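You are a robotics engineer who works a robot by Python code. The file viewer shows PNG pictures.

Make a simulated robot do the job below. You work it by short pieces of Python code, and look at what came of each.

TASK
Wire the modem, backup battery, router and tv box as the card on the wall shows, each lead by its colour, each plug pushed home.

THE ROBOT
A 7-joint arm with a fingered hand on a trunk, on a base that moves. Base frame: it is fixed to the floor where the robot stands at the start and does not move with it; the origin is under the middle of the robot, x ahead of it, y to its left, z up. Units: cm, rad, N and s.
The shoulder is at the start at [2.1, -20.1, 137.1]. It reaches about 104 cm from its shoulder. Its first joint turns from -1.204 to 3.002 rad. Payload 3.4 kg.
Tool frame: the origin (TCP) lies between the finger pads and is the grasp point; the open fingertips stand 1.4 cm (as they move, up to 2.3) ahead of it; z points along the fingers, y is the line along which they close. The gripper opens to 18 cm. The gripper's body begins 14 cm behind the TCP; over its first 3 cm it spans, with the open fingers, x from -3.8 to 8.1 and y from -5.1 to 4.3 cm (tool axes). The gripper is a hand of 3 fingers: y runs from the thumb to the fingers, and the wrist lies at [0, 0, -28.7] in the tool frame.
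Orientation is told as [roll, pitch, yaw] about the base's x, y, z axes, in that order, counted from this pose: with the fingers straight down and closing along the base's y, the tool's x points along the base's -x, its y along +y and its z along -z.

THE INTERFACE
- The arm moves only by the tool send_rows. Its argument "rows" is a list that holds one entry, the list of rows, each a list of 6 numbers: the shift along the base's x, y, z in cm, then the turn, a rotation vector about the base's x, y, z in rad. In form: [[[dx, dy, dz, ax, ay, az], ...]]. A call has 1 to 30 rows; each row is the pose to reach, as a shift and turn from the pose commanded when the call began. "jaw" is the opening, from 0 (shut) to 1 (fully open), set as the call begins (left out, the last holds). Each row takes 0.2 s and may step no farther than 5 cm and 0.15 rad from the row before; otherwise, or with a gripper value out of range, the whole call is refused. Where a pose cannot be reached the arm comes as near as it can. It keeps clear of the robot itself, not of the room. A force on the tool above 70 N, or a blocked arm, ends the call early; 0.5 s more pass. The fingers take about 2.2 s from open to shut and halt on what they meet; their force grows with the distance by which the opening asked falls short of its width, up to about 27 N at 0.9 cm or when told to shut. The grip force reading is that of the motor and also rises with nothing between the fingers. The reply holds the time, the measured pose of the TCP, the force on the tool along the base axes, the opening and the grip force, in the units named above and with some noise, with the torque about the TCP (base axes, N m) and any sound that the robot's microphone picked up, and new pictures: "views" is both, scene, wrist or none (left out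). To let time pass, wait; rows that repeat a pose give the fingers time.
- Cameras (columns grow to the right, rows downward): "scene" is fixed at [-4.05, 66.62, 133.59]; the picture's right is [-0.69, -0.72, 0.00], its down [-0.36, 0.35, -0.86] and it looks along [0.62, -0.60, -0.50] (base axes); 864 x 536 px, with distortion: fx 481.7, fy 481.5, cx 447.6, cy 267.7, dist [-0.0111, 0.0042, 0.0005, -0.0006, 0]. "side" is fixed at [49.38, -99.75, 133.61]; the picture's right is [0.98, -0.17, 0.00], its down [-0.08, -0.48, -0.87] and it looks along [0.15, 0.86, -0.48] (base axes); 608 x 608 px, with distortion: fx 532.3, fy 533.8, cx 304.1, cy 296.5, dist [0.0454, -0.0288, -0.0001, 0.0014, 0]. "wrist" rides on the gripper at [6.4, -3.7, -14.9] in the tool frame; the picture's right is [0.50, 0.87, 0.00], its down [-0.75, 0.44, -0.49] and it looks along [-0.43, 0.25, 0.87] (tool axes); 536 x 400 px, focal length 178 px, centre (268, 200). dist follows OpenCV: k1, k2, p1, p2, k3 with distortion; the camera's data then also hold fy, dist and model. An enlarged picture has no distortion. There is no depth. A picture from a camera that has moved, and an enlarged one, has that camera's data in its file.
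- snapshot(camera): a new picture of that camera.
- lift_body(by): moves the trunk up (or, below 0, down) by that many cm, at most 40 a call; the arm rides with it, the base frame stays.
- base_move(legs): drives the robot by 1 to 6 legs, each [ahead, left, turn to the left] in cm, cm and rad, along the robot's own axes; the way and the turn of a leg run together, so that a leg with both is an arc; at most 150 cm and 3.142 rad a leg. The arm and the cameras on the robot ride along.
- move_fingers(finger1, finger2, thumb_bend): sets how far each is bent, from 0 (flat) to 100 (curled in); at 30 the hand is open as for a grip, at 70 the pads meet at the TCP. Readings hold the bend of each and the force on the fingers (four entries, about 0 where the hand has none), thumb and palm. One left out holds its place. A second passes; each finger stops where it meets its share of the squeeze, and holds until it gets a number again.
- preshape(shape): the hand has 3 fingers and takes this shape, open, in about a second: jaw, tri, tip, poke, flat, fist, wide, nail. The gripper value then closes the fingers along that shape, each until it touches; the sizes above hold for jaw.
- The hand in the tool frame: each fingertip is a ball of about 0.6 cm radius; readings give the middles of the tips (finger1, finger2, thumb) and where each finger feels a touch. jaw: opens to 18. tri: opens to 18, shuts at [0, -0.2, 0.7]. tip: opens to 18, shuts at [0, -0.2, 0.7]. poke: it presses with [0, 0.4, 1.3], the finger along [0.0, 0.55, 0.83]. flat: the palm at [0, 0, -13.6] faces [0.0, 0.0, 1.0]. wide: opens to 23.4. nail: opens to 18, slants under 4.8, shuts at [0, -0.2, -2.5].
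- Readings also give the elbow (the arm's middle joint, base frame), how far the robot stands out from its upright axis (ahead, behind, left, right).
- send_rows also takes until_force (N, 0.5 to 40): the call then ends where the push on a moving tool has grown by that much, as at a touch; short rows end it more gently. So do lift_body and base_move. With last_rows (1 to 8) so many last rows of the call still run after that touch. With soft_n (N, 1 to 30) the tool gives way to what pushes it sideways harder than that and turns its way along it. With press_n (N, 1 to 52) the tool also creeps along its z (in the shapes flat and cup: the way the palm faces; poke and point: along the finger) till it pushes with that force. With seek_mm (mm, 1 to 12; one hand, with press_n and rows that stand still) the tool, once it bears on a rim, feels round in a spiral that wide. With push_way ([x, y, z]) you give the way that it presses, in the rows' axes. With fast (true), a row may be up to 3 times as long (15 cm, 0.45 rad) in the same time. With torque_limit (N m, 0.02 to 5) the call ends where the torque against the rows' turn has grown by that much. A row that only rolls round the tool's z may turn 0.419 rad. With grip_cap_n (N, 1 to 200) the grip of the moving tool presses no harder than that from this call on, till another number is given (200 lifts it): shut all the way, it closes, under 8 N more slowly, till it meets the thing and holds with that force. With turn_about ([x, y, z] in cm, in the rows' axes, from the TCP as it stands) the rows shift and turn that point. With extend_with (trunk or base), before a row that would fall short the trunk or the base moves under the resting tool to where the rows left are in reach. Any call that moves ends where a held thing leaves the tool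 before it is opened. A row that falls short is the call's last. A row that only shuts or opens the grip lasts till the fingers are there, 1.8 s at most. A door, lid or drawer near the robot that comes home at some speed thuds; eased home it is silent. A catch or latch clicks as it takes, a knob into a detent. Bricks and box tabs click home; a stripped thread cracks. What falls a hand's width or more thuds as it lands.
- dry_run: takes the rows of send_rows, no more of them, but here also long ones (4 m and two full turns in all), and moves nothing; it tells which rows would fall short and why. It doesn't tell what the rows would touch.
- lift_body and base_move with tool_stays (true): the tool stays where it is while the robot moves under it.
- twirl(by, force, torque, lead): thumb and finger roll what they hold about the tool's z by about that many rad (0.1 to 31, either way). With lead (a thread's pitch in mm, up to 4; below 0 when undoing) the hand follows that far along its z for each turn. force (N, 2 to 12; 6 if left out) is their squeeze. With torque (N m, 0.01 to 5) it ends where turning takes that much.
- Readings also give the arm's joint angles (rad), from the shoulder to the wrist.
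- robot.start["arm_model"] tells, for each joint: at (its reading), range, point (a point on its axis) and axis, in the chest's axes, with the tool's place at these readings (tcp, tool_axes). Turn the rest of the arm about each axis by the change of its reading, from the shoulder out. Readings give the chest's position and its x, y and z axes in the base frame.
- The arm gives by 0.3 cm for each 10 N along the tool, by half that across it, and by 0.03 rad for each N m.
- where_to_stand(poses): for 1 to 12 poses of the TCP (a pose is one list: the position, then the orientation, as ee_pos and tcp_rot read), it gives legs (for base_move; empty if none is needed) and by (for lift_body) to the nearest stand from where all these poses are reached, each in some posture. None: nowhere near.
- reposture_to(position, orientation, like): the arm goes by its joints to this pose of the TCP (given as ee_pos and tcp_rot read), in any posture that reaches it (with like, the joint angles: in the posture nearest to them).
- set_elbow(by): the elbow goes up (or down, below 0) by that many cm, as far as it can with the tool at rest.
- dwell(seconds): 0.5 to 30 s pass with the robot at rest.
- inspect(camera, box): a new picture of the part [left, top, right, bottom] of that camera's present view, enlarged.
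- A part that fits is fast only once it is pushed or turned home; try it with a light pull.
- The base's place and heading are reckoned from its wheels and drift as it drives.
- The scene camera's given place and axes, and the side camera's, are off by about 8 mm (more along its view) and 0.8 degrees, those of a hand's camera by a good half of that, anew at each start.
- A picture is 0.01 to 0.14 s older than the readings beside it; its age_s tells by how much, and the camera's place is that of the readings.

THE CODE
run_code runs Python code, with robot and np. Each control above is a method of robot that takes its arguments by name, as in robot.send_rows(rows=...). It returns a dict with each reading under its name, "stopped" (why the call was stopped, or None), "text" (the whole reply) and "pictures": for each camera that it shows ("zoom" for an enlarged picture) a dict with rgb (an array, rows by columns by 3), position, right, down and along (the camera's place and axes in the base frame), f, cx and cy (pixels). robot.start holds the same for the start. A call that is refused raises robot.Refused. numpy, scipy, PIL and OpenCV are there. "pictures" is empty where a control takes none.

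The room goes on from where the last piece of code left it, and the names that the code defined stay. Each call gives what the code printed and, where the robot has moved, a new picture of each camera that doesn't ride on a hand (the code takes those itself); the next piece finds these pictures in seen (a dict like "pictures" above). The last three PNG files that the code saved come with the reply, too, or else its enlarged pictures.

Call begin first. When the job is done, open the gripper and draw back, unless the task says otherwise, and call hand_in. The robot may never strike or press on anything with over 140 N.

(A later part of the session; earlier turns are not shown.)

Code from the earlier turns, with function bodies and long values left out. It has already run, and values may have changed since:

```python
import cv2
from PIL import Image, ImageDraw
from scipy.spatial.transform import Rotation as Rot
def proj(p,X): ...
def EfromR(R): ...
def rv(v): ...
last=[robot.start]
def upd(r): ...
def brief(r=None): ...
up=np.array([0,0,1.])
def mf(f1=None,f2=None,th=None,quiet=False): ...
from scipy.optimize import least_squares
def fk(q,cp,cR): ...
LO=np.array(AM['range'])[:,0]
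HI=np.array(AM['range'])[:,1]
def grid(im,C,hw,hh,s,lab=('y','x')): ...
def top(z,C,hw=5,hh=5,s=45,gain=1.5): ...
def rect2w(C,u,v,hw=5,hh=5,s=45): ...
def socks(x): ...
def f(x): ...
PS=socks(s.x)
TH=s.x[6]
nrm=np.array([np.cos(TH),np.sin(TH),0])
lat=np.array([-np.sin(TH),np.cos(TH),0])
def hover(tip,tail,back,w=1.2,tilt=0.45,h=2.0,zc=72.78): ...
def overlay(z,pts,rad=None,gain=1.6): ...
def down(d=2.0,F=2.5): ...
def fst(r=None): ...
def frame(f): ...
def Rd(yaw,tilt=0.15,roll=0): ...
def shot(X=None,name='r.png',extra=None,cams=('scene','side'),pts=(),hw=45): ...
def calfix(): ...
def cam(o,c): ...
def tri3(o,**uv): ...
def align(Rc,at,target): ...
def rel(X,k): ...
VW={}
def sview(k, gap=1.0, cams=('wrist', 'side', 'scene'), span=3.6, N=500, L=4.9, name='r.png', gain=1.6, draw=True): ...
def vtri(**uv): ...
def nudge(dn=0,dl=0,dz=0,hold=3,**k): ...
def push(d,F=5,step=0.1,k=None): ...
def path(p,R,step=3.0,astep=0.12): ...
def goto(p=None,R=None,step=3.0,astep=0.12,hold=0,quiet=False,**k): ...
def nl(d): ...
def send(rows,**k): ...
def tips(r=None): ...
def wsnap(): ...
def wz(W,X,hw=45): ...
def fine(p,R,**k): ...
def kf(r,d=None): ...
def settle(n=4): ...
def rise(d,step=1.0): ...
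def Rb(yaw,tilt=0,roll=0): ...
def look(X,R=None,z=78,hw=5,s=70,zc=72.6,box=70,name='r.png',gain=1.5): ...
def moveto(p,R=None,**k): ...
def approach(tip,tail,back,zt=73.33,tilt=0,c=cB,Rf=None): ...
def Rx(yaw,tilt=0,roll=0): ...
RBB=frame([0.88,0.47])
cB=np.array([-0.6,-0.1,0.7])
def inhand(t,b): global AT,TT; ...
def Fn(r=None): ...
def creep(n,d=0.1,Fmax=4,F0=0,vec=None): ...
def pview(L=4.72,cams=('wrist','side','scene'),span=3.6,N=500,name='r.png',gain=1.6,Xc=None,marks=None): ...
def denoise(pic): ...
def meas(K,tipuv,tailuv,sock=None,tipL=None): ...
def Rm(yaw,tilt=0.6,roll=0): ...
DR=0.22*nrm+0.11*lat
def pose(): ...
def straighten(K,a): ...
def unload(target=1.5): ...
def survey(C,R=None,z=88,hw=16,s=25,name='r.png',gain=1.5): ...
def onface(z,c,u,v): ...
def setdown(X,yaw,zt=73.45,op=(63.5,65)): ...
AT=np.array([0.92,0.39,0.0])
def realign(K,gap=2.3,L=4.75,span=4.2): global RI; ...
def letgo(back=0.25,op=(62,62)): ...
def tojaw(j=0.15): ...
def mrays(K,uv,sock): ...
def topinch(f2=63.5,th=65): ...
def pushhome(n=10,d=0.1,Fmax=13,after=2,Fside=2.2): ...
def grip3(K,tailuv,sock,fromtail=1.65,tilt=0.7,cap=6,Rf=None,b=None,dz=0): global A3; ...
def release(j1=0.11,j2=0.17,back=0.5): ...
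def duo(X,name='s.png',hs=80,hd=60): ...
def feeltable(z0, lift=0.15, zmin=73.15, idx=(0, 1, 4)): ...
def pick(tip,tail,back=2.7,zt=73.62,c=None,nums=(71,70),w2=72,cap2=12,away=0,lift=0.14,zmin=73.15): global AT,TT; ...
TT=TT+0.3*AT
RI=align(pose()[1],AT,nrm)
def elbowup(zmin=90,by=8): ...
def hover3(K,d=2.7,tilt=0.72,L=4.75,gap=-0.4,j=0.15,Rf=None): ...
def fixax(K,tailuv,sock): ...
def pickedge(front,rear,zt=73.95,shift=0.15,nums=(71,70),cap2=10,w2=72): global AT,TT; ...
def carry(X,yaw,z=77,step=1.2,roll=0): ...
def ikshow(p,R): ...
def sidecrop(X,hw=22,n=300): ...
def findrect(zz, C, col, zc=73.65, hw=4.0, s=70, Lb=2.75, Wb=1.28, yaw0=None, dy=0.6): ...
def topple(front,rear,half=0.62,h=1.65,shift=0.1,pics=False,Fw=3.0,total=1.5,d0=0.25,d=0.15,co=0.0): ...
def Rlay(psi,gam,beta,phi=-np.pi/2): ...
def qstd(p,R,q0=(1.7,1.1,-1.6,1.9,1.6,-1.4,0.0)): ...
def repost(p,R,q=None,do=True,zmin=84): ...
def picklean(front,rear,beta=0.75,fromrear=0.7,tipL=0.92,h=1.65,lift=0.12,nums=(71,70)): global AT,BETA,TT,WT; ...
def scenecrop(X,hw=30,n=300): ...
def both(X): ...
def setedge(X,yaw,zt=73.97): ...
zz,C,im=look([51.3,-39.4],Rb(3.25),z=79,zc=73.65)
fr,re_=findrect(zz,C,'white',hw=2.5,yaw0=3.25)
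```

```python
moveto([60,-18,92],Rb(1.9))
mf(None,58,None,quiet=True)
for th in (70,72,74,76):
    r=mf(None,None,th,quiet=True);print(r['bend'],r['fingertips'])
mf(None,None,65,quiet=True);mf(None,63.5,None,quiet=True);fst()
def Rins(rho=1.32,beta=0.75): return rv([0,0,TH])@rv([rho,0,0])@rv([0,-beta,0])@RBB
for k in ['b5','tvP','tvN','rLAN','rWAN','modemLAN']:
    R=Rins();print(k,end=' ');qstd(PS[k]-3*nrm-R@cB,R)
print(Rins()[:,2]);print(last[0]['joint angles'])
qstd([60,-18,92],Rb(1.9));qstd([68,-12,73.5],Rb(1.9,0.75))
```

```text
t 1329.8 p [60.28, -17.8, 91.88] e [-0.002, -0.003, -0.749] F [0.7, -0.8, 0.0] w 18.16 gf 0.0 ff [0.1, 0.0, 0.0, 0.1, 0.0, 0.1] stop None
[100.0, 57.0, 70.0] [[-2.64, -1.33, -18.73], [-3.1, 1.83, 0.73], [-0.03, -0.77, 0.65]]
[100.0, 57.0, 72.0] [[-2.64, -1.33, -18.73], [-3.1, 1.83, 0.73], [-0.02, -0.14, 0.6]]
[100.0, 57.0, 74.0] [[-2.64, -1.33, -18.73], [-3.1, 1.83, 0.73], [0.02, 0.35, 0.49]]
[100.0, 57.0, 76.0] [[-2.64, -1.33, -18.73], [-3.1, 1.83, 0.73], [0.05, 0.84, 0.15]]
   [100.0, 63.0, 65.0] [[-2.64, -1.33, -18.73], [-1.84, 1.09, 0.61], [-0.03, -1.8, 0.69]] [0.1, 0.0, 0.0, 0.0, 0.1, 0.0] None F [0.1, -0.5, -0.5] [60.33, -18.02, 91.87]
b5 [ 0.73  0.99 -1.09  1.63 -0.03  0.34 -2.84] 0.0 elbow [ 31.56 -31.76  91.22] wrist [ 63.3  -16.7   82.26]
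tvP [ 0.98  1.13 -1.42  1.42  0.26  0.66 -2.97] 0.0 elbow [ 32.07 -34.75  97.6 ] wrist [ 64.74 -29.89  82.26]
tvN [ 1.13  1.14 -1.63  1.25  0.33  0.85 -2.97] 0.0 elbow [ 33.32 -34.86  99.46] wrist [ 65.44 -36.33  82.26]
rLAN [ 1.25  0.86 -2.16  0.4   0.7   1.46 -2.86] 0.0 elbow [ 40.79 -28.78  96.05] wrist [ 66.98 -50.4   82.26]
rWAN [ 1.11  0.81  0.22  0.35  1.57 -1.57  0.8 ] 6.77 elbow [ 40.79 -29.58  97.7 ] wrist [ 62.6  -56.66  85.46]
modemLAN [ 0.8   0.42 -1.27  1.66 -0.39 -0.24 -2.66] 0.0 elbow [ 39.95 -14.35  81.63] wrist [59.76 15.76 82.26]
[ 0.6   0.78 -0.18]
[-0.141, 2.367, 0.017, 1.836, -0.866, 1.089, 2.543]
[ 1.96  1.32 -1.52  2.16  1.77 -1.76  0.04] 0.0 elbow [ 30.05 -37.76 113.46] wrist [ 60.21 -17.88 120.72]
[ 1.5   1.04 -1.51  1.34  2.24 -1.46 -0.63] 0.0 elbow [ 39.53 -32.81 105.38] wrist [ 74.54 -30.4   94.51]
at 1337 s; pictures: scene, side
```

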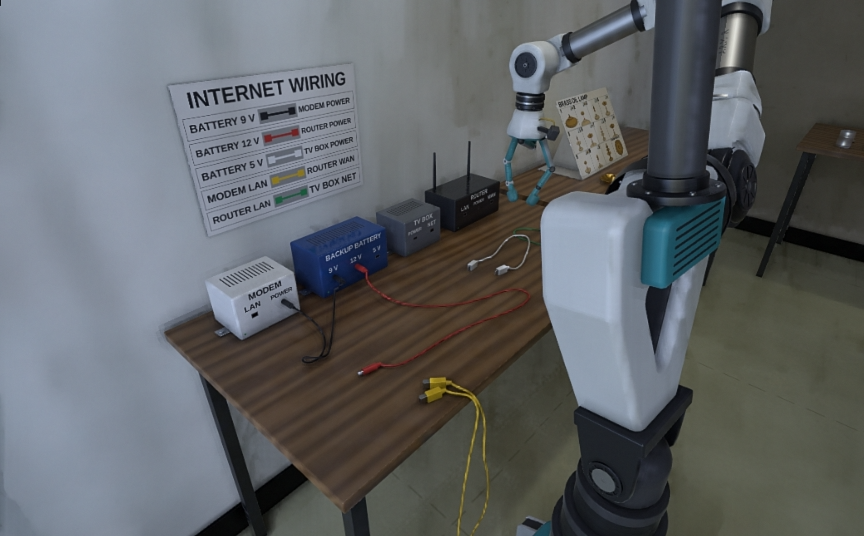

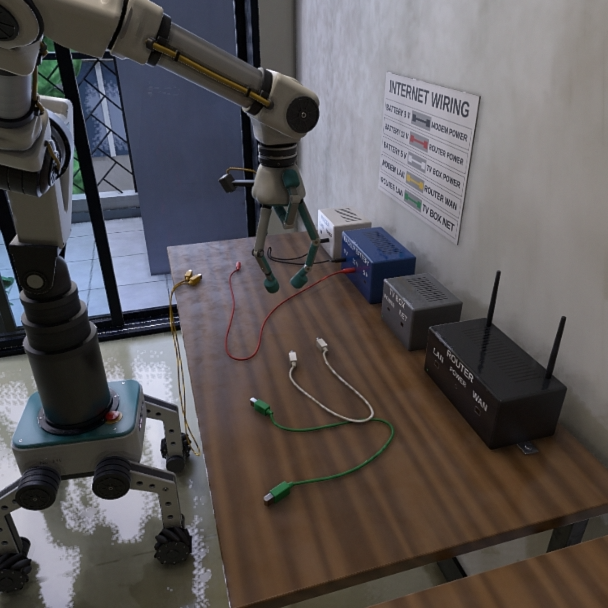

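```python
from scipy.spatial.transform import Slerp
def ik2(p,R,cp,cR,q0,wl=0.25):
    mid=(LO+HI)/2;hw=(HI-LO)/2
    def f(q):
        a,b,pts=fk(q,cp,cR);return np.r_[a-p,30*Rot.from_matrix(b@R.T).as_rotvec(),0.3*(q-q0),wl*((q-mid)/hw)**6,0.02*max(0,95-pts[3][2])]
    s=least_squares(f,np.clip(q0,LO+.04,HI-.04),bounds=(LO+.03,HI-.03),max_nfev=30);return s.x,np.linalg.norm(s.fun[:6])
def trace(q,way,n=8,show=True):
    r=last[0];cp=np.array(r['chest position']);cR=np.array(r['chest axes']).T;q=np.array(q,float);worst=0
    p0,R0_,_=fk(q,cp,cR)
    for p1,R1 in way:
        p1=np.array(p1,float)+DR;S=Slerp([0,1],Rot.from_matrix([R0_,R1]))
        for s in np.linspace(0,1,n+1)[1:]:
            q,e=ik2(p0+(p1-p0)*s,S(s).as_matrix(),cp,cR,q);worst=max(worst,e)
        p0,R0_=p1,R1
        if show: print('  ',q,round(worst,2),'elbow',fk(q,cp,cR)[2][3])
    return q
def way(k): 
    R=Rins(1.35,0.78);return [([68,-12,80],Rb(1.9,0.78)),([68,-12,74],Rb(1.9,0.78)),([70,-8,82],Rb(1.0,0.78)),(PS[k]-10*nrm+[0,0,5],R),(PS[k]-3*nrm,R)]
for q0 in (last[0]['joint angles'],[1.96,1.32,-1.52,2.16,1.77,-1.76,0.04]):
    for k in ('b5','tvP'):
        print(k);trace(q0,way(k))
```

```text
b5
   [-0.99  2.29  0.3   1.19 -0.1   1.36  1.86] 0.01 elbow [ 43.13 -29.5  118.03]
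   [-1.09  2.39  0.16  1.16  0.1   1.3   1.7 ] 0.01 elbow [ 45.97 -27.15 116.27]
   [-0.45  2.12 -0.1   1.96  0.21  0.39  2.25] 0.01 elbow [ 32.1  -34.21 124.72]
   [-1.01  2.24  0.31  2.14  1.71  0.82  2.18] 0.01 elbow [ 41.8  -30.88 116.98]
   [-1.12  2.54  0.25  1.88  1.79  1.02  2.35] 0.99 elbow [ 49.6  -22.56 116.26]
tvP
   [-0.99  2.29  0.3   1.19 -0.1   1.36  1.86] 0.01 elbow [ 43.13 -29.5  118.03]
   [-1.09  2.39  0.16  1.16  0.1   1.3   1.7 ] 0.01 elbow [ 45.97 -27.15 116.27]
   [-0.45  2.12 -0.1   1.96  0.21  0.39  2.25] 0.01 elbow [ 32.1  -34.21 124.72]
   [-0.92  2.13  0.08  1.89  1.29  0.94  2.59] 0.01 elbow [ 37.69 -33.72 117.14]
   [-1.12  2.5   0.01  1.66  1.59  1.21  2.63] 1.08 elbow [ 48.39 -24.37 115.82]
b5
   [ 1.63  1.07 -1.54  1.37  2.31 -1.54 -0.58] 0.0 elbow [ 38.95 -33.52 108.19]
   [ 1.46  1.03 -1.44  1.31  2.24 -1.5  -0.63] 0.0 elbow [ 39.49 -32.71 104.61]
   [ 1.44  1.44 -1.4   2.1   1.82 -0.75  0.57] 0.0 elbow [ 25.81 -38.96 108.57]
   [ 0.71  1.22 -0.89  2.07  2.47 -0.13  1.16] 0.01 elbow [ 27.6  -36.51  98.21]
   [ 0.69  0.98 -0.81  1.81  2.25 -0.27  1.25] 0.01 elbow [ 31.35 -31.9   91.29]
tvP
   [ 1.63  1.07 -1.54  1.37  2.31 -1.54 -0.58] 0.0 elbow [ 38.95 -33.52 108.19]
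   [ 1.46  1.03 -1.44  1.31  2.24 -1.5  -0.63] 0.0 elbow [ 39.49 -32.71 104.61]
   [ 1.44  1.44 -1.4   2.1   1.82 -0.75  0.57] 0.0 elbow [ 25.81 -38.96 108.57]
   [ 0.38  1.25 -0.41  1.79  2.68 -0.55  0.95] 0.01 elbow [ 23.44 -37.32  97.98]
   [ 0.55  0.99 -0.47  1.54  2.4  -0.67  1.06] 0.01 elbow [ 28.85 -32.51  90.71]
at 1337 s; pictures: none, as the robot has not moved
```

```python
moveto([58,-18,98],Rb(1.9))
repost([58,-18,98],Rb(1.9),zmin=80)
```

```text
t 1337.8 p [58.22, -18.0, 97.87] e [0.0, 0.002, -0.751] F [-0.9, -0.4, 1.1] w 18.13 gf 0.1 ff [0.0, 0.0, 0.1, 0.1, 0.1, 0.0] stop None
[ 2.1   1.33 -1.48  2.16  1.9  -1.88  0.07] 0.0 elbow [ 29.58 -37.84 114.96] wrist [ 58.21 -17.88 126.72]
path min [ 58.21 -40.35  98.  ] max [ 77.47 -12.76 129.29]
not done
at 1338 s; pictures: scene, side
```

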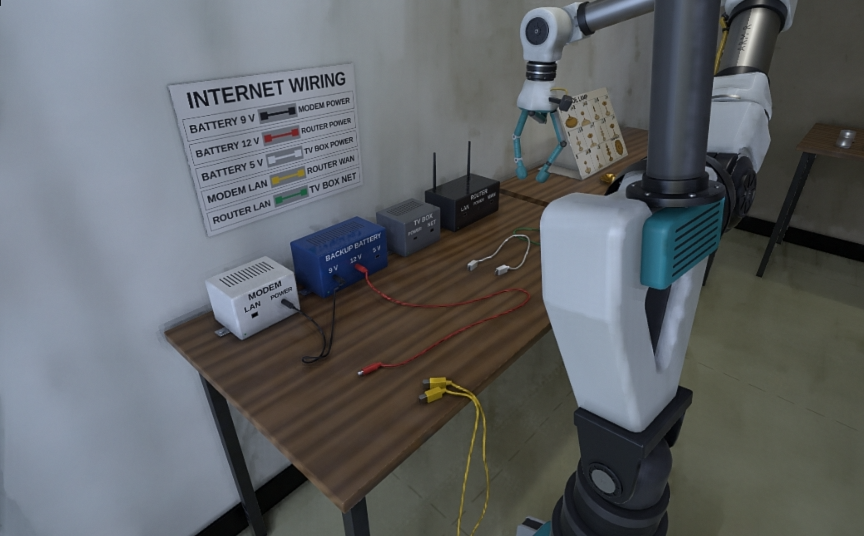

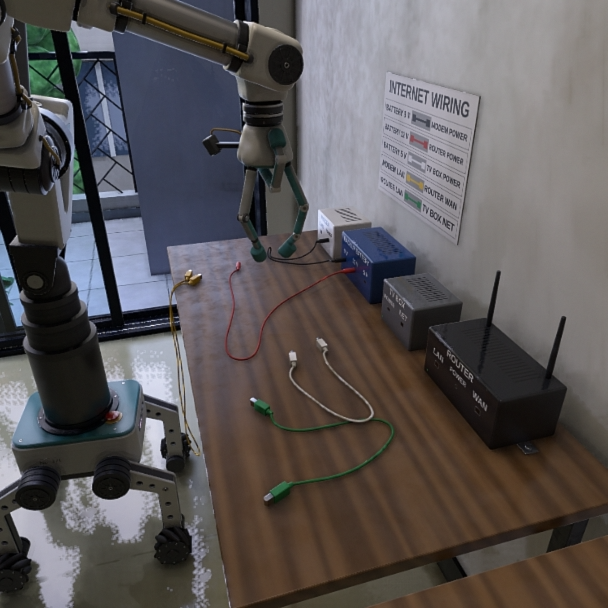

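```python
q=qstd([58,-18,98],Rb(1.9))
try:
    r=upd(robot.reposture_to(position=list(map(float,np.array([58,-18,98])+DR)),orientation=list(map(float,EfromR(Rb(1.9)))),like=list(map(float,q))));kf(r);brief();print(r['joint angles'],r['elbow'])
except robot.Refused as e: print('refused',e)
```

```text
[ 2.1   1.33 -1.48  2.16  1.9  -1.88  0.07] 0.0 elbow [ 29.58 -37.84 114.96] wrist [ 58.21 -17.88 126.72]
t 1344.3 p [58.16, -17.96, 97.95] e [-0.002, 0.002, -0.749] F [0.2, -0.4, 0.2] w 18.13 gf 0.2 ff [0.0, 0.0, 0.0, 0.1, 0.0, 0.1] stop None
[1.923, 1.302, -1.318, 2.171, 1.869, -1.904, 0.099] [30.22, -37.93, 114.85]
at 1344 s; pictures: scene, side
```

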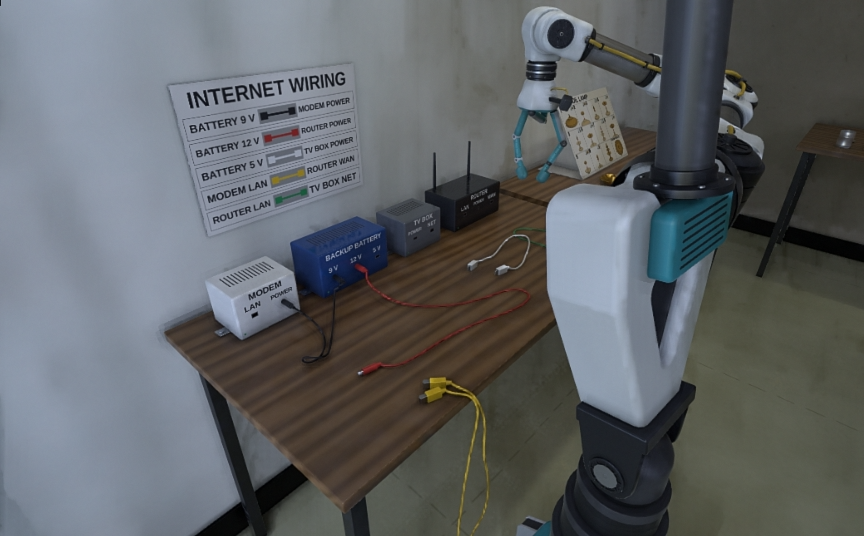

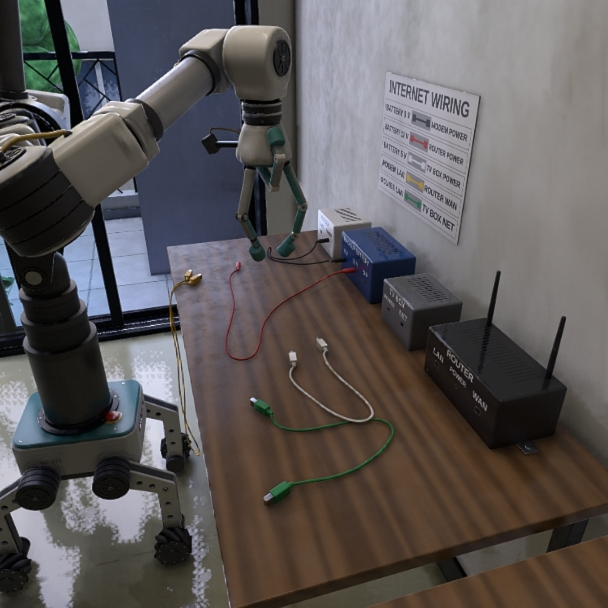

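```python
K='b5'
zz,C,im=look([68.8,-12.3],Rb(1.8),z=79,zc=73.65)
fr,re_=findrect(zz,C,'white',hw=3.0,yaw0=1.9)
picklean(fr,re_,beta=0.8,fromrear=0.9)
moveto(pose()[0]+[0,0,5],None,step=1)
moveto([70,-6,82],Rb(1.0,0.8),step=1.2,astep=0.09);fst()
print(last[0]['joint angles'],last[0]['elbow'])
R=Rins(1.35,0.8);moveto(PS[K]-9*nrm+[0,0,5]-R@cB,R,step=1.2,astep=0.08);fst()
print(last[0]['joint angles'],last[0]['elbow'])
pview(span=4)
```

```text
t 1349.5 p [74.63, -13.95, 78.98] e [0.007, -0.002, -0.849] F [0.3, 0.2, -0.2] w 18.13 gf 0.1 ff [0.1, 0.0, 0.0, 0.0, 0.0, 0.0] stop None
body [ 68.81 -12.1 ] len 2.83 wid 1.29 yaw 1.779
t 1351.8 p [68.93, -12.77, 79.38] e [0.441, 0.684, -0.717] F [0.9, -0.5, 0.1] w 18.13 gf 0.0 ff [0.0, 0.0, 0.0, 0.0, 0.0, 0.0] stop None
t 1354.5 p [69.1, -12.77, 75.46] e [0.454, 0.69, -0.71] F [0.4, 0.8, 0.7] w 18.13 gf 0.1 ff [0.1, 0.0, 0.0, 0.0, 0.0, 0.1] stop None
t 1355.8 p [68.89, -12.61, 74.48] e [0.453, 0.682, -0.701] F [-0.1, 0.1, 0.0] w 18.13 gf 0.0 ff [0.0, 0.1, 0.0, 0.0, 0.0, 0.0] stop None
  table felt at 73.99 1.0 [None, [-1.96, 0.74, 1.43], None]
pinch height 1.234838165790265
   [100.0, 64.0, 70.0] [[-2.81, -1.28, -18.69], [-1.59, 1.02, 0.81], [0.0, -0.64, 0.74]] [0.1, 1.0, 0.0, 0.1, 1.0, 0.0] [None, [-1.37, 0.57, 0.84], [-0.29, -0.34, 0.82]] F [-0.5, 1.1, 0.6] [69.01, -12.55, 74.14]
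t 1363.3 p [68.98, -12.53, 75.18] e [0.451, 0.68, -0.702] F [-0.6, 0.6, 0.1] w 18.2 gf 1.5 ff [0.1, 1.3, 0.0, 0.0, 1.2, 0.0] stop None
   [100.0, 64.0, 70.0] [[-2.81, -1.28, -18.69], [-1.59, 1.02, 0.81], [0.01, -0.63, 0.83]] [0.1, 1.3, 0.0, 0.0, 1.2, 0.0] [None, [-1.37, 0.71, 0.91], [-0.34, -0.2, 0.88]] F [-0.6, 0.6, 0.1] [68.98, -12.53, 75.18]
   [100.0, 65.0, 70.0] [[-2.81, -1.28, -18.69], [-1.49, 0.97, 0.76], [0.05, -0.69, 0.78]] [0.0, 4.1, 0.0, 0.0, 4.0, 0.1] [None, [-1.18, 0.6, 0.75], [-0.26, -0.31, 0.76]] F [0.9, -0.1, -0.6] [68.97, -12.53, 75.18]
t 1366.3 p [69.03, -12.59, 80.23] e [0.452, 0.682, -0.701] F [0.7, 0.2, -0.6] w 18.2 gf 3.7 ff [0.0, 3.8, 0.0, 0.0, 3.6, 0.0] stop None
t 1368.6 p [70.16, -5.98, 81.94] e [0.45, 0.69, -1.491] F [-0.2, -0.1, -0.2] w 18.2 gf 3.2 ff [0.0, 3.6, 0.0, 0.1, 3.5, 0.1] stop None
   [100.0, 65.0, 70.0] [[-2.81, -1.28, -18.69], [-1.49, 0.97, 0.76], [0.05, -0.69, 0.78]] [0.0, 3.6, 0.0, 0.1, 3.5, 0.1] [None, [-1.27, 0.55, 0.78], [-0.28, -0.31, 0.81]] F [-0.2, -0.1, -0.2] [70.16, -5.98, 81.94]
[1.358, 1.408, -1.37, 2.14, 1.726, -0.7, 0.663] [25.98, -38.82, 108.53]
t 1374.7 p [74.55, 5.14, 82.14] e [-1.375, 0.642, 2.558] F [0.0, 0.2, -0.5] w 18.2 gf 3.8 ff [0.0, 3.6, 0.1, 0.1, 3.5, 0.0] stop None
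   [100.0, 65.0, 70.0] [[-2.81, -1.28, -18.69], [-1.4, 1.09, 0.82], [0.05, -0.69, 0.78]] [0.0, 3.6, 0.1, 0.1, 3.5, 0.0] [None, [-1.16, 0.63, 0.79], [-0.23, -0.38, 0.83]] F [0.0, 0.2, -0.5] [74.55, 5.14, 82.14]
[0.81, 1.21, -0.998, 2.039, 2.559, -0.106, 1.08] [28.37, -36.56, 99.37]
at 1375 s; pictures: scene, side, r.png
```

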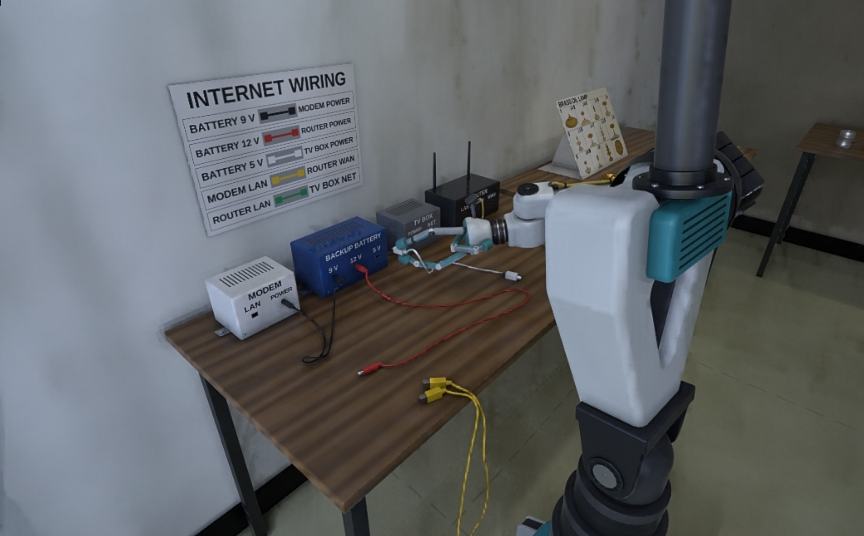

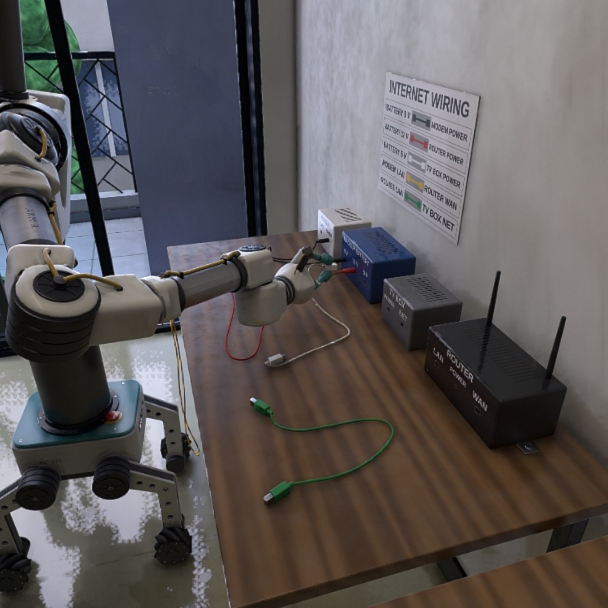

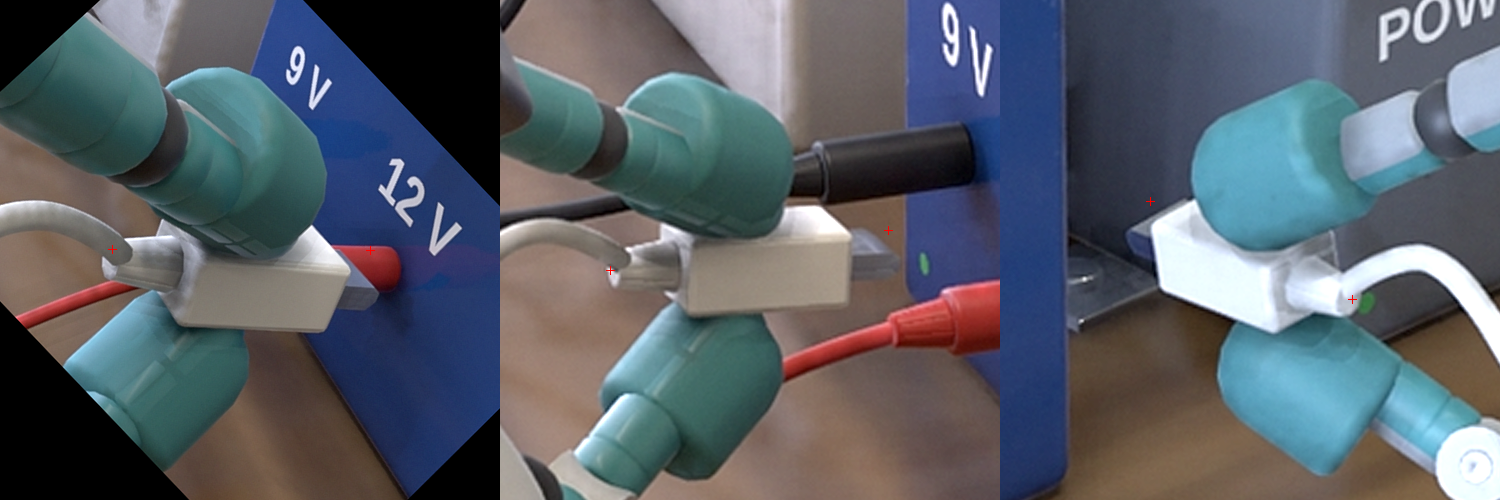

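```python
DIM={'white':dict(L=2.78,W=1.65,T=1.25,tl=0.92,tw=1.2,tt=0.45),'lan':dict(L=2.8,W=1.7,T=1.3,tl=1.4,tw=1.2,tt=0.83)}
def ppt(name,D):
    # plug frame: origin blade tip centre, x forward, y left, z up (plug flat). name: f/r + l/r + t/b, or tail/tip
    if name=='tail': return np.array([-D['tl']-D['L']-1.0,0,0])
    if name=='tip': return np.zeros(3)
    e=0.05
    if name[0]=='b': return np.array([-0.12,(1 if name[1]=='l' else -1)*D['tw']/2,{'t':1,'b':-1,'m':0}[name[2]]*D['tt']/2])
    return np.array([-D['tl']-e if name[0]=='f' else -D['tl']-D['L']+e,(1 if name[1]=='l' else -1)*(D['W']/2-e),(1 if name[2]=='t' else -1)*(D['T']/2-e)])
def wire(t,Rp,D,src='r.png',name='r.png'):
    im=np.array(Image.open(src)).copy()
    for c,(V,x0) in VW.items():
        o=np.array(FOFF.get(c,(0,0)))
        for (xa,xb,w,h) in ((-D['tl'],-D['tl']-D['L'],D['W']/2-.05,D['T']/2-.05),(0,-D['tl'],D['tw']/2,D['tt']/2)):
            P={(i,j,k):np.array(proj(V,t+Rp@np.array([(xa,xb)[i],(w,-w)[j],(h,-h)[k]])))+[x0,0]+o for i in(0,1) for j in(0,1) for k in(0,1)}
            for a in P:
                for b in P:
                    if a<b and sum(x!=y for x,y in zip(a,b))==1: cv2.line(im,tuple(np.round(P[a]).astype(int).tolist()),tuple(np.round(P[b]).astype(int).tolist()),(255,0,255),1,cv2.LINE_AA)
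    Image.fromarray(im).save(name)
FOFF={}
def fitplug(obs,D,K=None,sock=None,t0=None,R0_=None,wo=0.6,draw=True):
    global TT,PT,AT
    sock=sock or {};cams=list(obs);p,Rh=pose()
    t0=p+Rh@TT if t0 is None else t0;R0_=rv([0,0,TH]) if R0_ is None else R0_
    so={c:(np.array(sock[c])-np.array(proj(VW[c][0],PS[K]))-[VW[c][1],0] if c in sock else np.zeros(2)) for c in cams}
    def f(x):
        t=t0+x[:3];Rp=R0_@rv(x[3:6]);res=[]
        for i,c in enumerate(cams):
            V,x0=VW[c];o=x[6+2*i:8+2*i]
            for nme,uv in obs[c].items(): res+=list(np.array(proj(V,t+Rp@ppt(nme,D)))+[x0,0]+so[c]+o-uv)
            res+=list(o*(3 if c in sock else wo))
        return np.array(res)
    s=least_squares(f,np.zeros(6+2*len(cams)),loss='soft_l1',f_scale=3);t=t0+s.x[:3];Rp=R0_@rv(s.x[3:6])
    FOFF.clear();FOFF.update({c:so[c]+s.x[6+2*i:8+2*i] for i,c in enumerate(cams)})
    e=Rot.from_matrix(rv([0,0,-TH])@Rp).as_euler('ZYX',degrees=True)
    print('tip',rel(t,K) if K else t,'yaw,pitch(down+),roll(left up+)',e,'rms',round(float(np.sqrt(np.mean(s.fun**2))),1),'offs',s.x[6:].round(0))
    TT=Rh.T@(t-p);PT=Rh.T@Rp;AT=PT[:,0];print('in hand TT',TT,'a',PT[:,0],'n',PT[:,2])
    if draw: wire(t,Rp,D,name='w.png')
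    return t,Rp
D=DIM['white']
t,Rp=fitplug(dict(wrist=dict(rrt=(189,255),frt=(349,263),frb=(328,333),rrb=(177,326),flt=(313,225),tail=(110,266)),
  side=dict(rrt=(683,248),frt=(851,231),frb=(849,303),rrb=(683,318),flt=(817,204),tail=(614,274)),
  scene=dict(flt=(1153,222),flb=(1161,291),rlb=(1275,335),rlt=(1277,266),rrt=(1335,232),tail=(1347,298))),D,K)
print('hand z',pose()[1][:,2])
```

```text
tip [-6.2   0.33  4.64] yaw,pitch(down+),roll(left up+) [-1.86  2.97 -7.64] rms 4.0 offs [-2.  8.  1. -2. -3. -2.]
in hand TT [0.75 1.01 2.94] a [0.6  0.39 0.7 ] n [ 0.56 -0.83 -0.03]
hand z [ 0.64  0.75 -0.16]
at 1375 s; pictures: w.png
```

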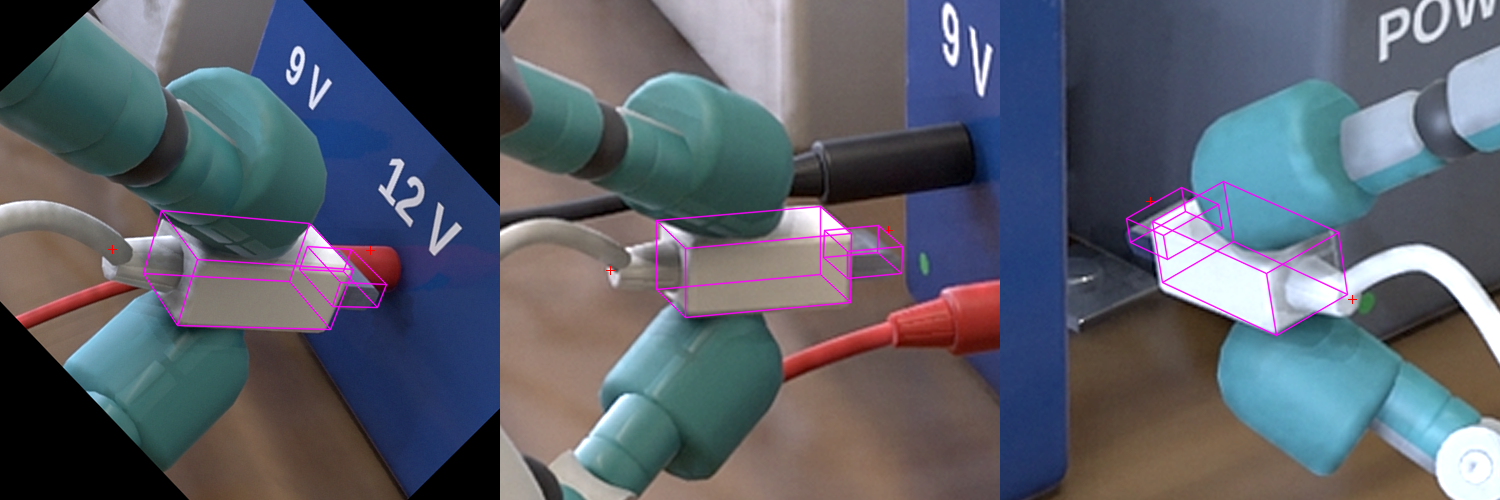

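```python
def Rplug(yaw=0,pitch=6,roll=-1): return rv([0,0,TH])@Rot.from_euler('ZYX',[yaw,pitch,roll],degrees=True).as_matrix()
def toplug(K,gap,dz=0,dl=0,Rp=None,step=0.4,**k):
    global RI
    RI=(Rplug() if Rp is None else Rp)@PT.T
    return moveto(PS[K]-gap*nrm+dz*up+dl*lat-RI@TT,RI,step=step,astep=0.05,**k)
toplug(K,4.0,dz=3.0,step=0.8);print(RI[:,2],last[0]['joint angles'],last[0]['elbow'])
for dz in (2.0,1.2,0.6,0.0):
    toplug(K,2.5,dz=dz,hold=2);F=Fn();print(F,last[0]['finger forces'],last[0]['touch'],last[0]['elbow'])
    if np.linalg.norm(F)>2: break
duo(PS[K]-10*nrm-10*lat,hd=110,hs=110)
sview(K,2.5,L=4.7,span=4.4)
```

```text
t 1376.6 p [76.8, 4.92, 80.47] e [-1.449, 0.527, 2.543] F [-0.5, -0.1, 0.0] w 18.2 gf 3.3 ff [0.1, 3.6, 0.1, 0.0, 3.4, 0.0] stop None
[ 0.61  0.78 -0.11] [0.616, 1.073, -0.744, 1.894, 2.48, -0.29, 1.178] [28.31, -34.23, 94.57]
t 1378.2 p [78.34, 4.99, 79.39] e [-1.438, 0.534, 2.549] F [0.2, 0.1, -0.4] w 18.2 gf 3.7 ff [0.0, 3.6, 0.1, 0.0, 3.6, 0.1] stop None
[0.   0.   0.05] [0.0, 3.6, 0.1, 0.0, 3.6, 0.1] [None, [-1.2, 0.58, 0.81], [-0.3, -0.31, 0.83]] [29.38, -33.5, 93.23]
t 1379.2 p [78.25, 4.96, 78.55] e [-1.441, 0.523, 2.542] F [-0.6, 0.0, 0.3] w 18.2 gf 3.4 ff [0.0, 3.7, 0.0, 0.0, 3.5, 0.1] stop None
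[ 0.03 -0.1  -0.1 ] [0.0, 3.7, 0.0, 0.0, 3.5, 0.1] [None, [-1.18, 0.68, 0.79], [-0.28, -0.29, 0.82]] [29.34, -33.21, 92.95]
t 1380.1 p [78.29, 4.97, 78.07] e [-1.44, 0.527, 2.543] F [1.0, -0.4, -0.4] w 18.2 gf 3.0 ff [0.0, 3.6, 0.0, 0.1, 3.5, 0.1] stop None
[-0.23 -0.15 -0.04] [0.0, 3.6, 0.0, 0.1, 3.5, 0.1] [None, [-1.24, 0.61, 0.87], [-0.28, -0.26, 0.87]] [29.08, -33.08, 92.33]
t 1381.0 p [78.35, 4.96, 77.46] e [-1.45, 0.529, 2.538] F [-0.4, -0.2, 0.7] w 18.2 gf 3.6 ff [0.0, 3.5, 0.0, 0.0, 3.6, 0.0] stop None
[ 0.35 -0.41 -0.05] [0.0, 3.5, 0.0, 0.0, 3.6, 0.0] [None, [-1.18, 0.63, 0.81], [-0.25, -0.33, 0.78]] [28.89, -32.9, 91.65]
wrist socket seen at [-0.   -0.02 -0.25] 0.94 True
side socket seen at [-0.   -0.06  0.02] 0.93 True
scene socket seen at [ 0.    0.02 -0.  ] 0.91 True
at 1382 s; pictures: scene, side, s.png, r.png
```

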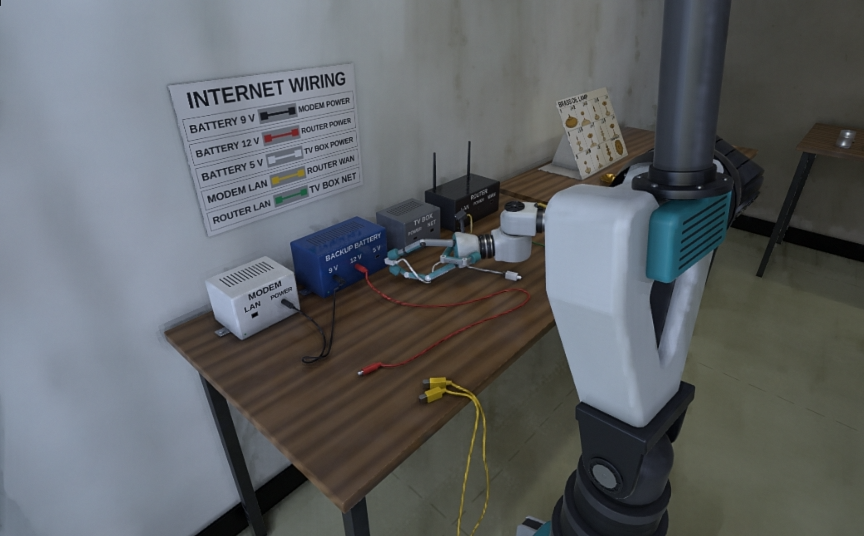

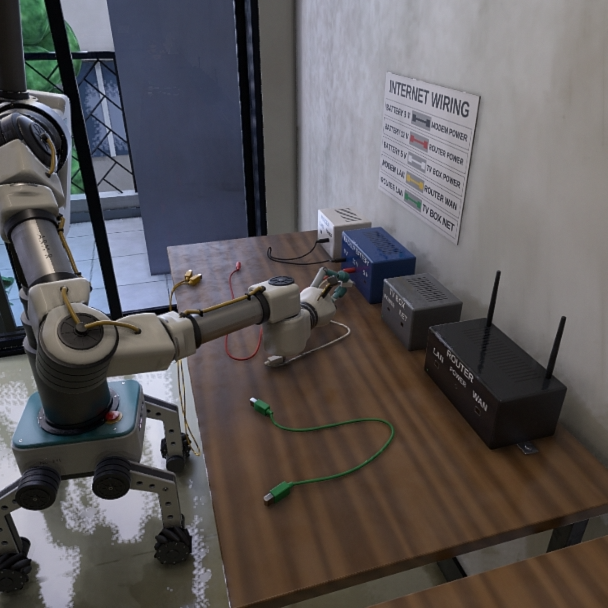

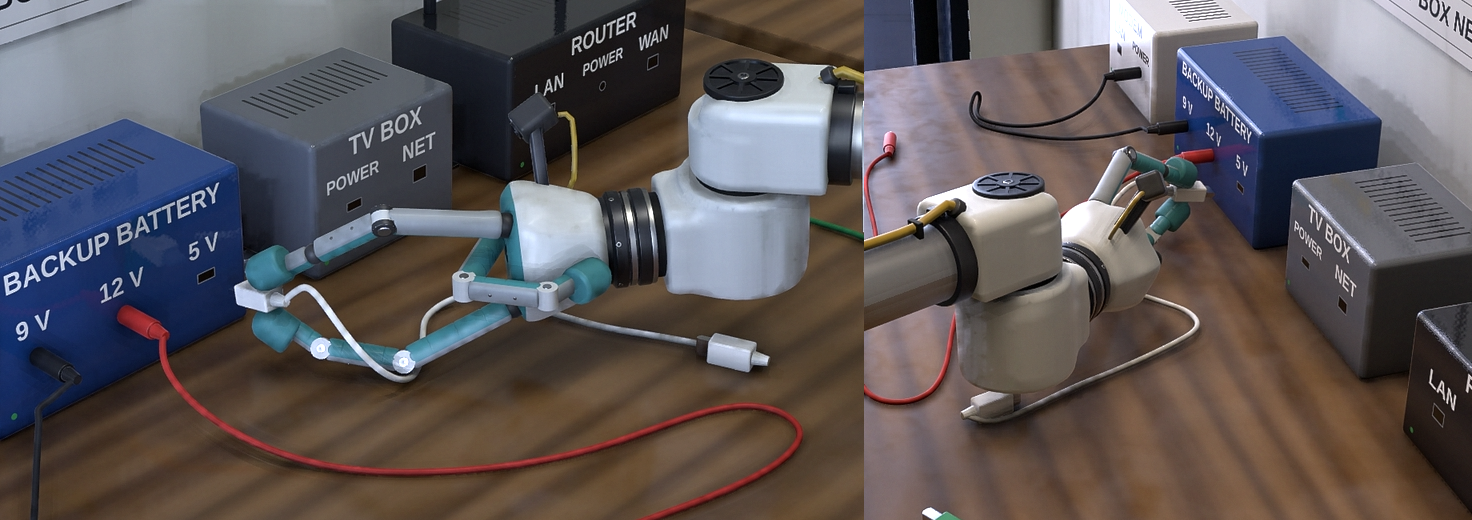

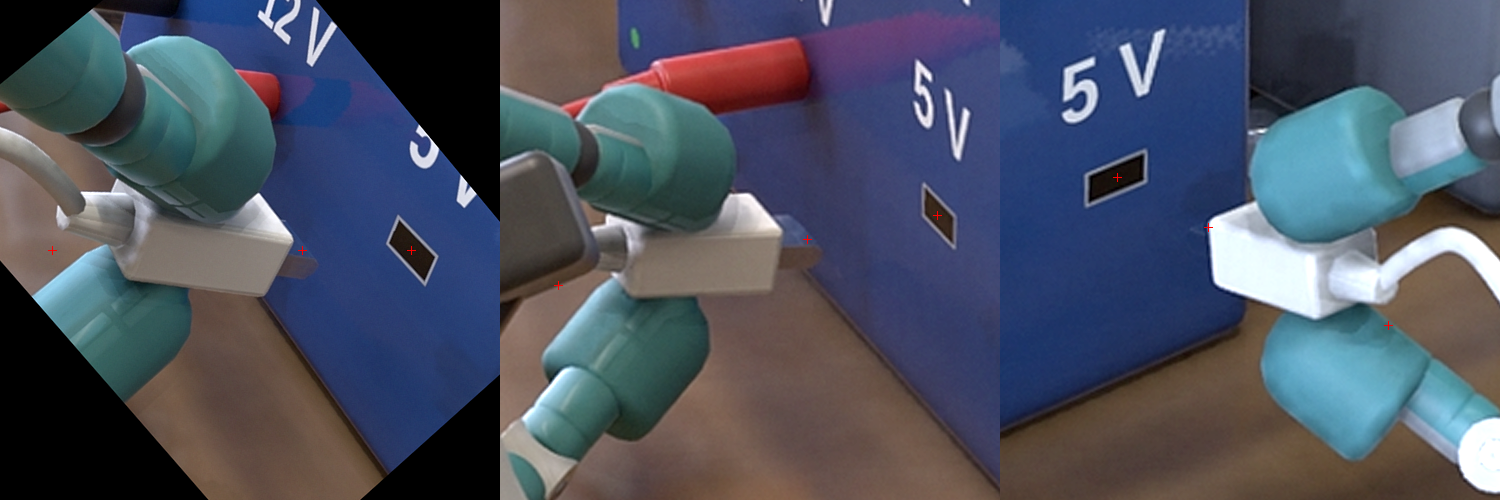

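```python
t,Rp=fitplug(dict(wrist=dict(rrt=(136,222),frt=(293,241),frb=(268,296),rrb=(125,276),flt=(256,193),tail=(63,217)),
  side=dict(rrt=(640,238),frt=(781,233),frb=(772,292),rrb=(632,297),flt=(752,193)),
  scene=dict(flt=(1209,219),flb=(1214,276),rlb=(1315,319),rlt=(1316,260),rrt=(1378,229),tail=(1384,290))),D,K,sock=dict(wrist=(412,251),side=(939,216),scene=(1116,178)))
toplug(K,0.6,Rp=Rplug(0,4,0),hold=2);print(Fn(),RI[:,2])
sview(K,0.6,L=2.0,span=2.6,draw=False)
```

```text
tip [-2.49 -0.1   0.08] yaw,pitch(down+),roll(left up+) [-1.22  7.1   0.76] rms 3.1 offs [-1. -0.  1.  0. -0. -0.]
in hand TT [0.83 0.99 2.87] a [0.6  0.41 0.69] n [ 0.59 -0.81 -0.03]
t 1383.2 p [80.32, 5.2, 77.27] e [-1.471, 0.578, 2.55] F [1.2, 0.7, 1.3] w 18.2 gf 4.3 ff [0.0, 5.4, 0.0, 0.0, 3.8, 0.0] stop None
[0.26 0.56 0.37] [ 0.6   0.79 -0.08]
wrist socket seen at [-0.    0.01 -0.3 ] 0.93 True
side socket seen at [-0.   -0.05  0.01] 0.88 True
scene socket seen at [-0.   0.6 -0. ] 0.3 False
at 1384 s; pictures: scene, side, w.png, r.png
```

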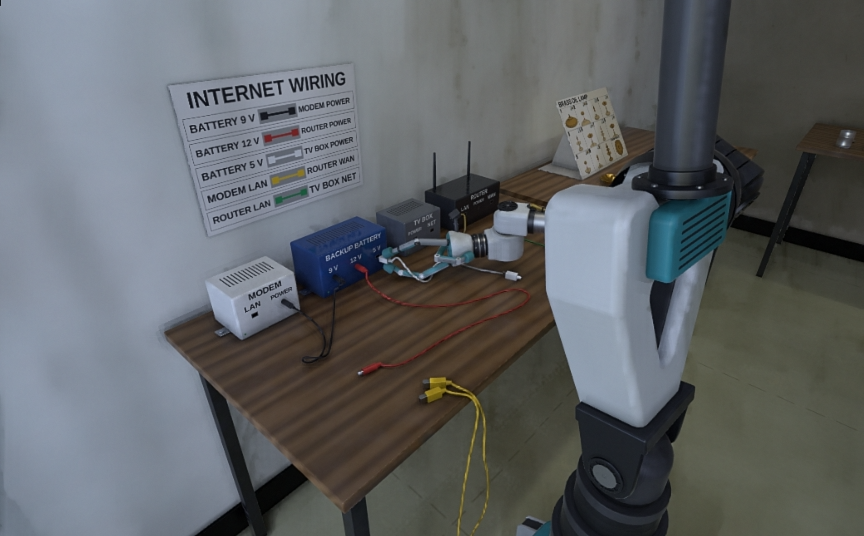

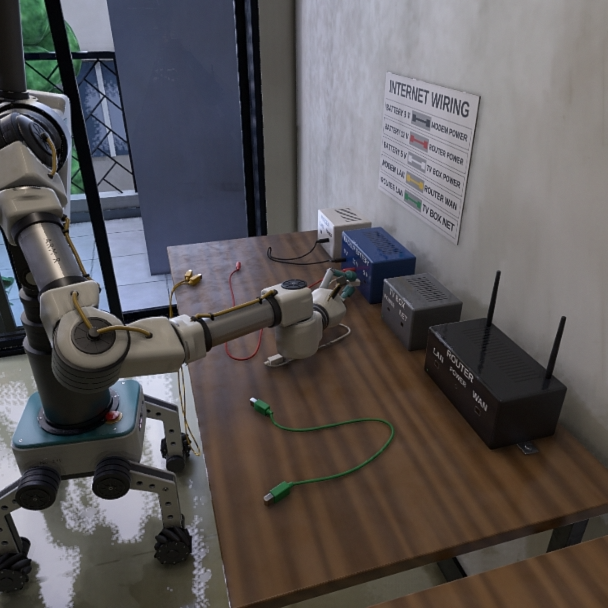

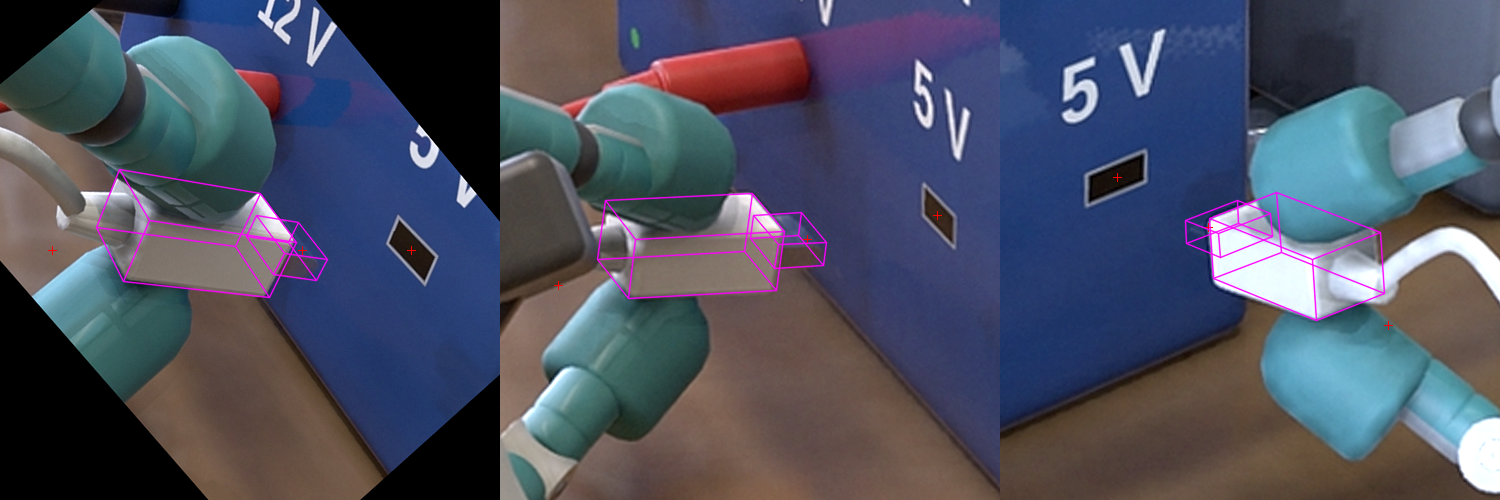

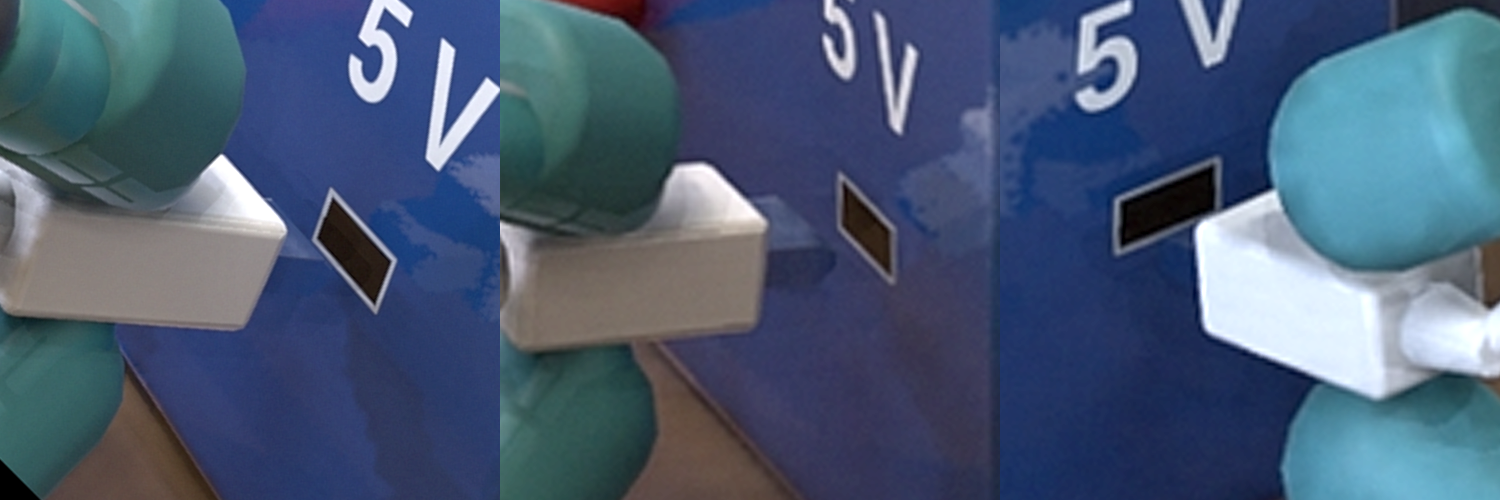

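```python
t,Rp=fitplug(dict(wrist=dict(frt=(288,229),frb=(246,330),rrb=(12,315),flt=(222,155)),
  side=dict(frt=(768,222),frb=(757,330),rrb=(521,351),rrt=(535,243),flt=(705,162)),
  scene=dict(flt=(1195,228),flb=(1202,326),rlb=(1376,399),rlt=(1378,295))),D,K,sock=dict(wrist=(355,250),side=(867,228),scene=(1168,206)))
toplug(K,0.3,Rp=Rplug(0,6.5,0),hold=2);print(Fn(),RI[:,2],last[0]['finger forces'])
sview(K,0.3,L=2.0,span=2.6,draw=False,gain=2.2)
```

```text
tip [-0.54  0.12 -0.03] yaw,pitch(down+),roll(left up+) [1.56 5.97 0.17] rms 2.3 offs [-0.  0.  0. -0.  0. -0.]
in hand TT [0.79 0.97 3.  ] a [0.57 0.43 0.71] n [ 0.61 -0.79 -0.01]
t 1384.5 p [80.39, 5.12, 77.38] e [-1.469, 0.575, 2.527] F [-0.6, 0.7, 0.5] w 18.19 gf 4.1 ff [0.0, 4.6, 0.1, 0.1, 4.4, 0.0] stop None
[ 0.55 -0.18 -0.23] [ 0.62  0.78 -0.09] [0.0, 4.6, 0.1, 0.1, 4.4, 0.0]
wrist socket seen at [ 0.    0.1  -0.37] 0.51 False
side socket seen at [ 0.   -0.06  0.01] 0.8 True
scene socket seen at [0.   0.03 0.64] 0.3 False
at 1385 s; pictures: scene, side, w.png, r.png
```

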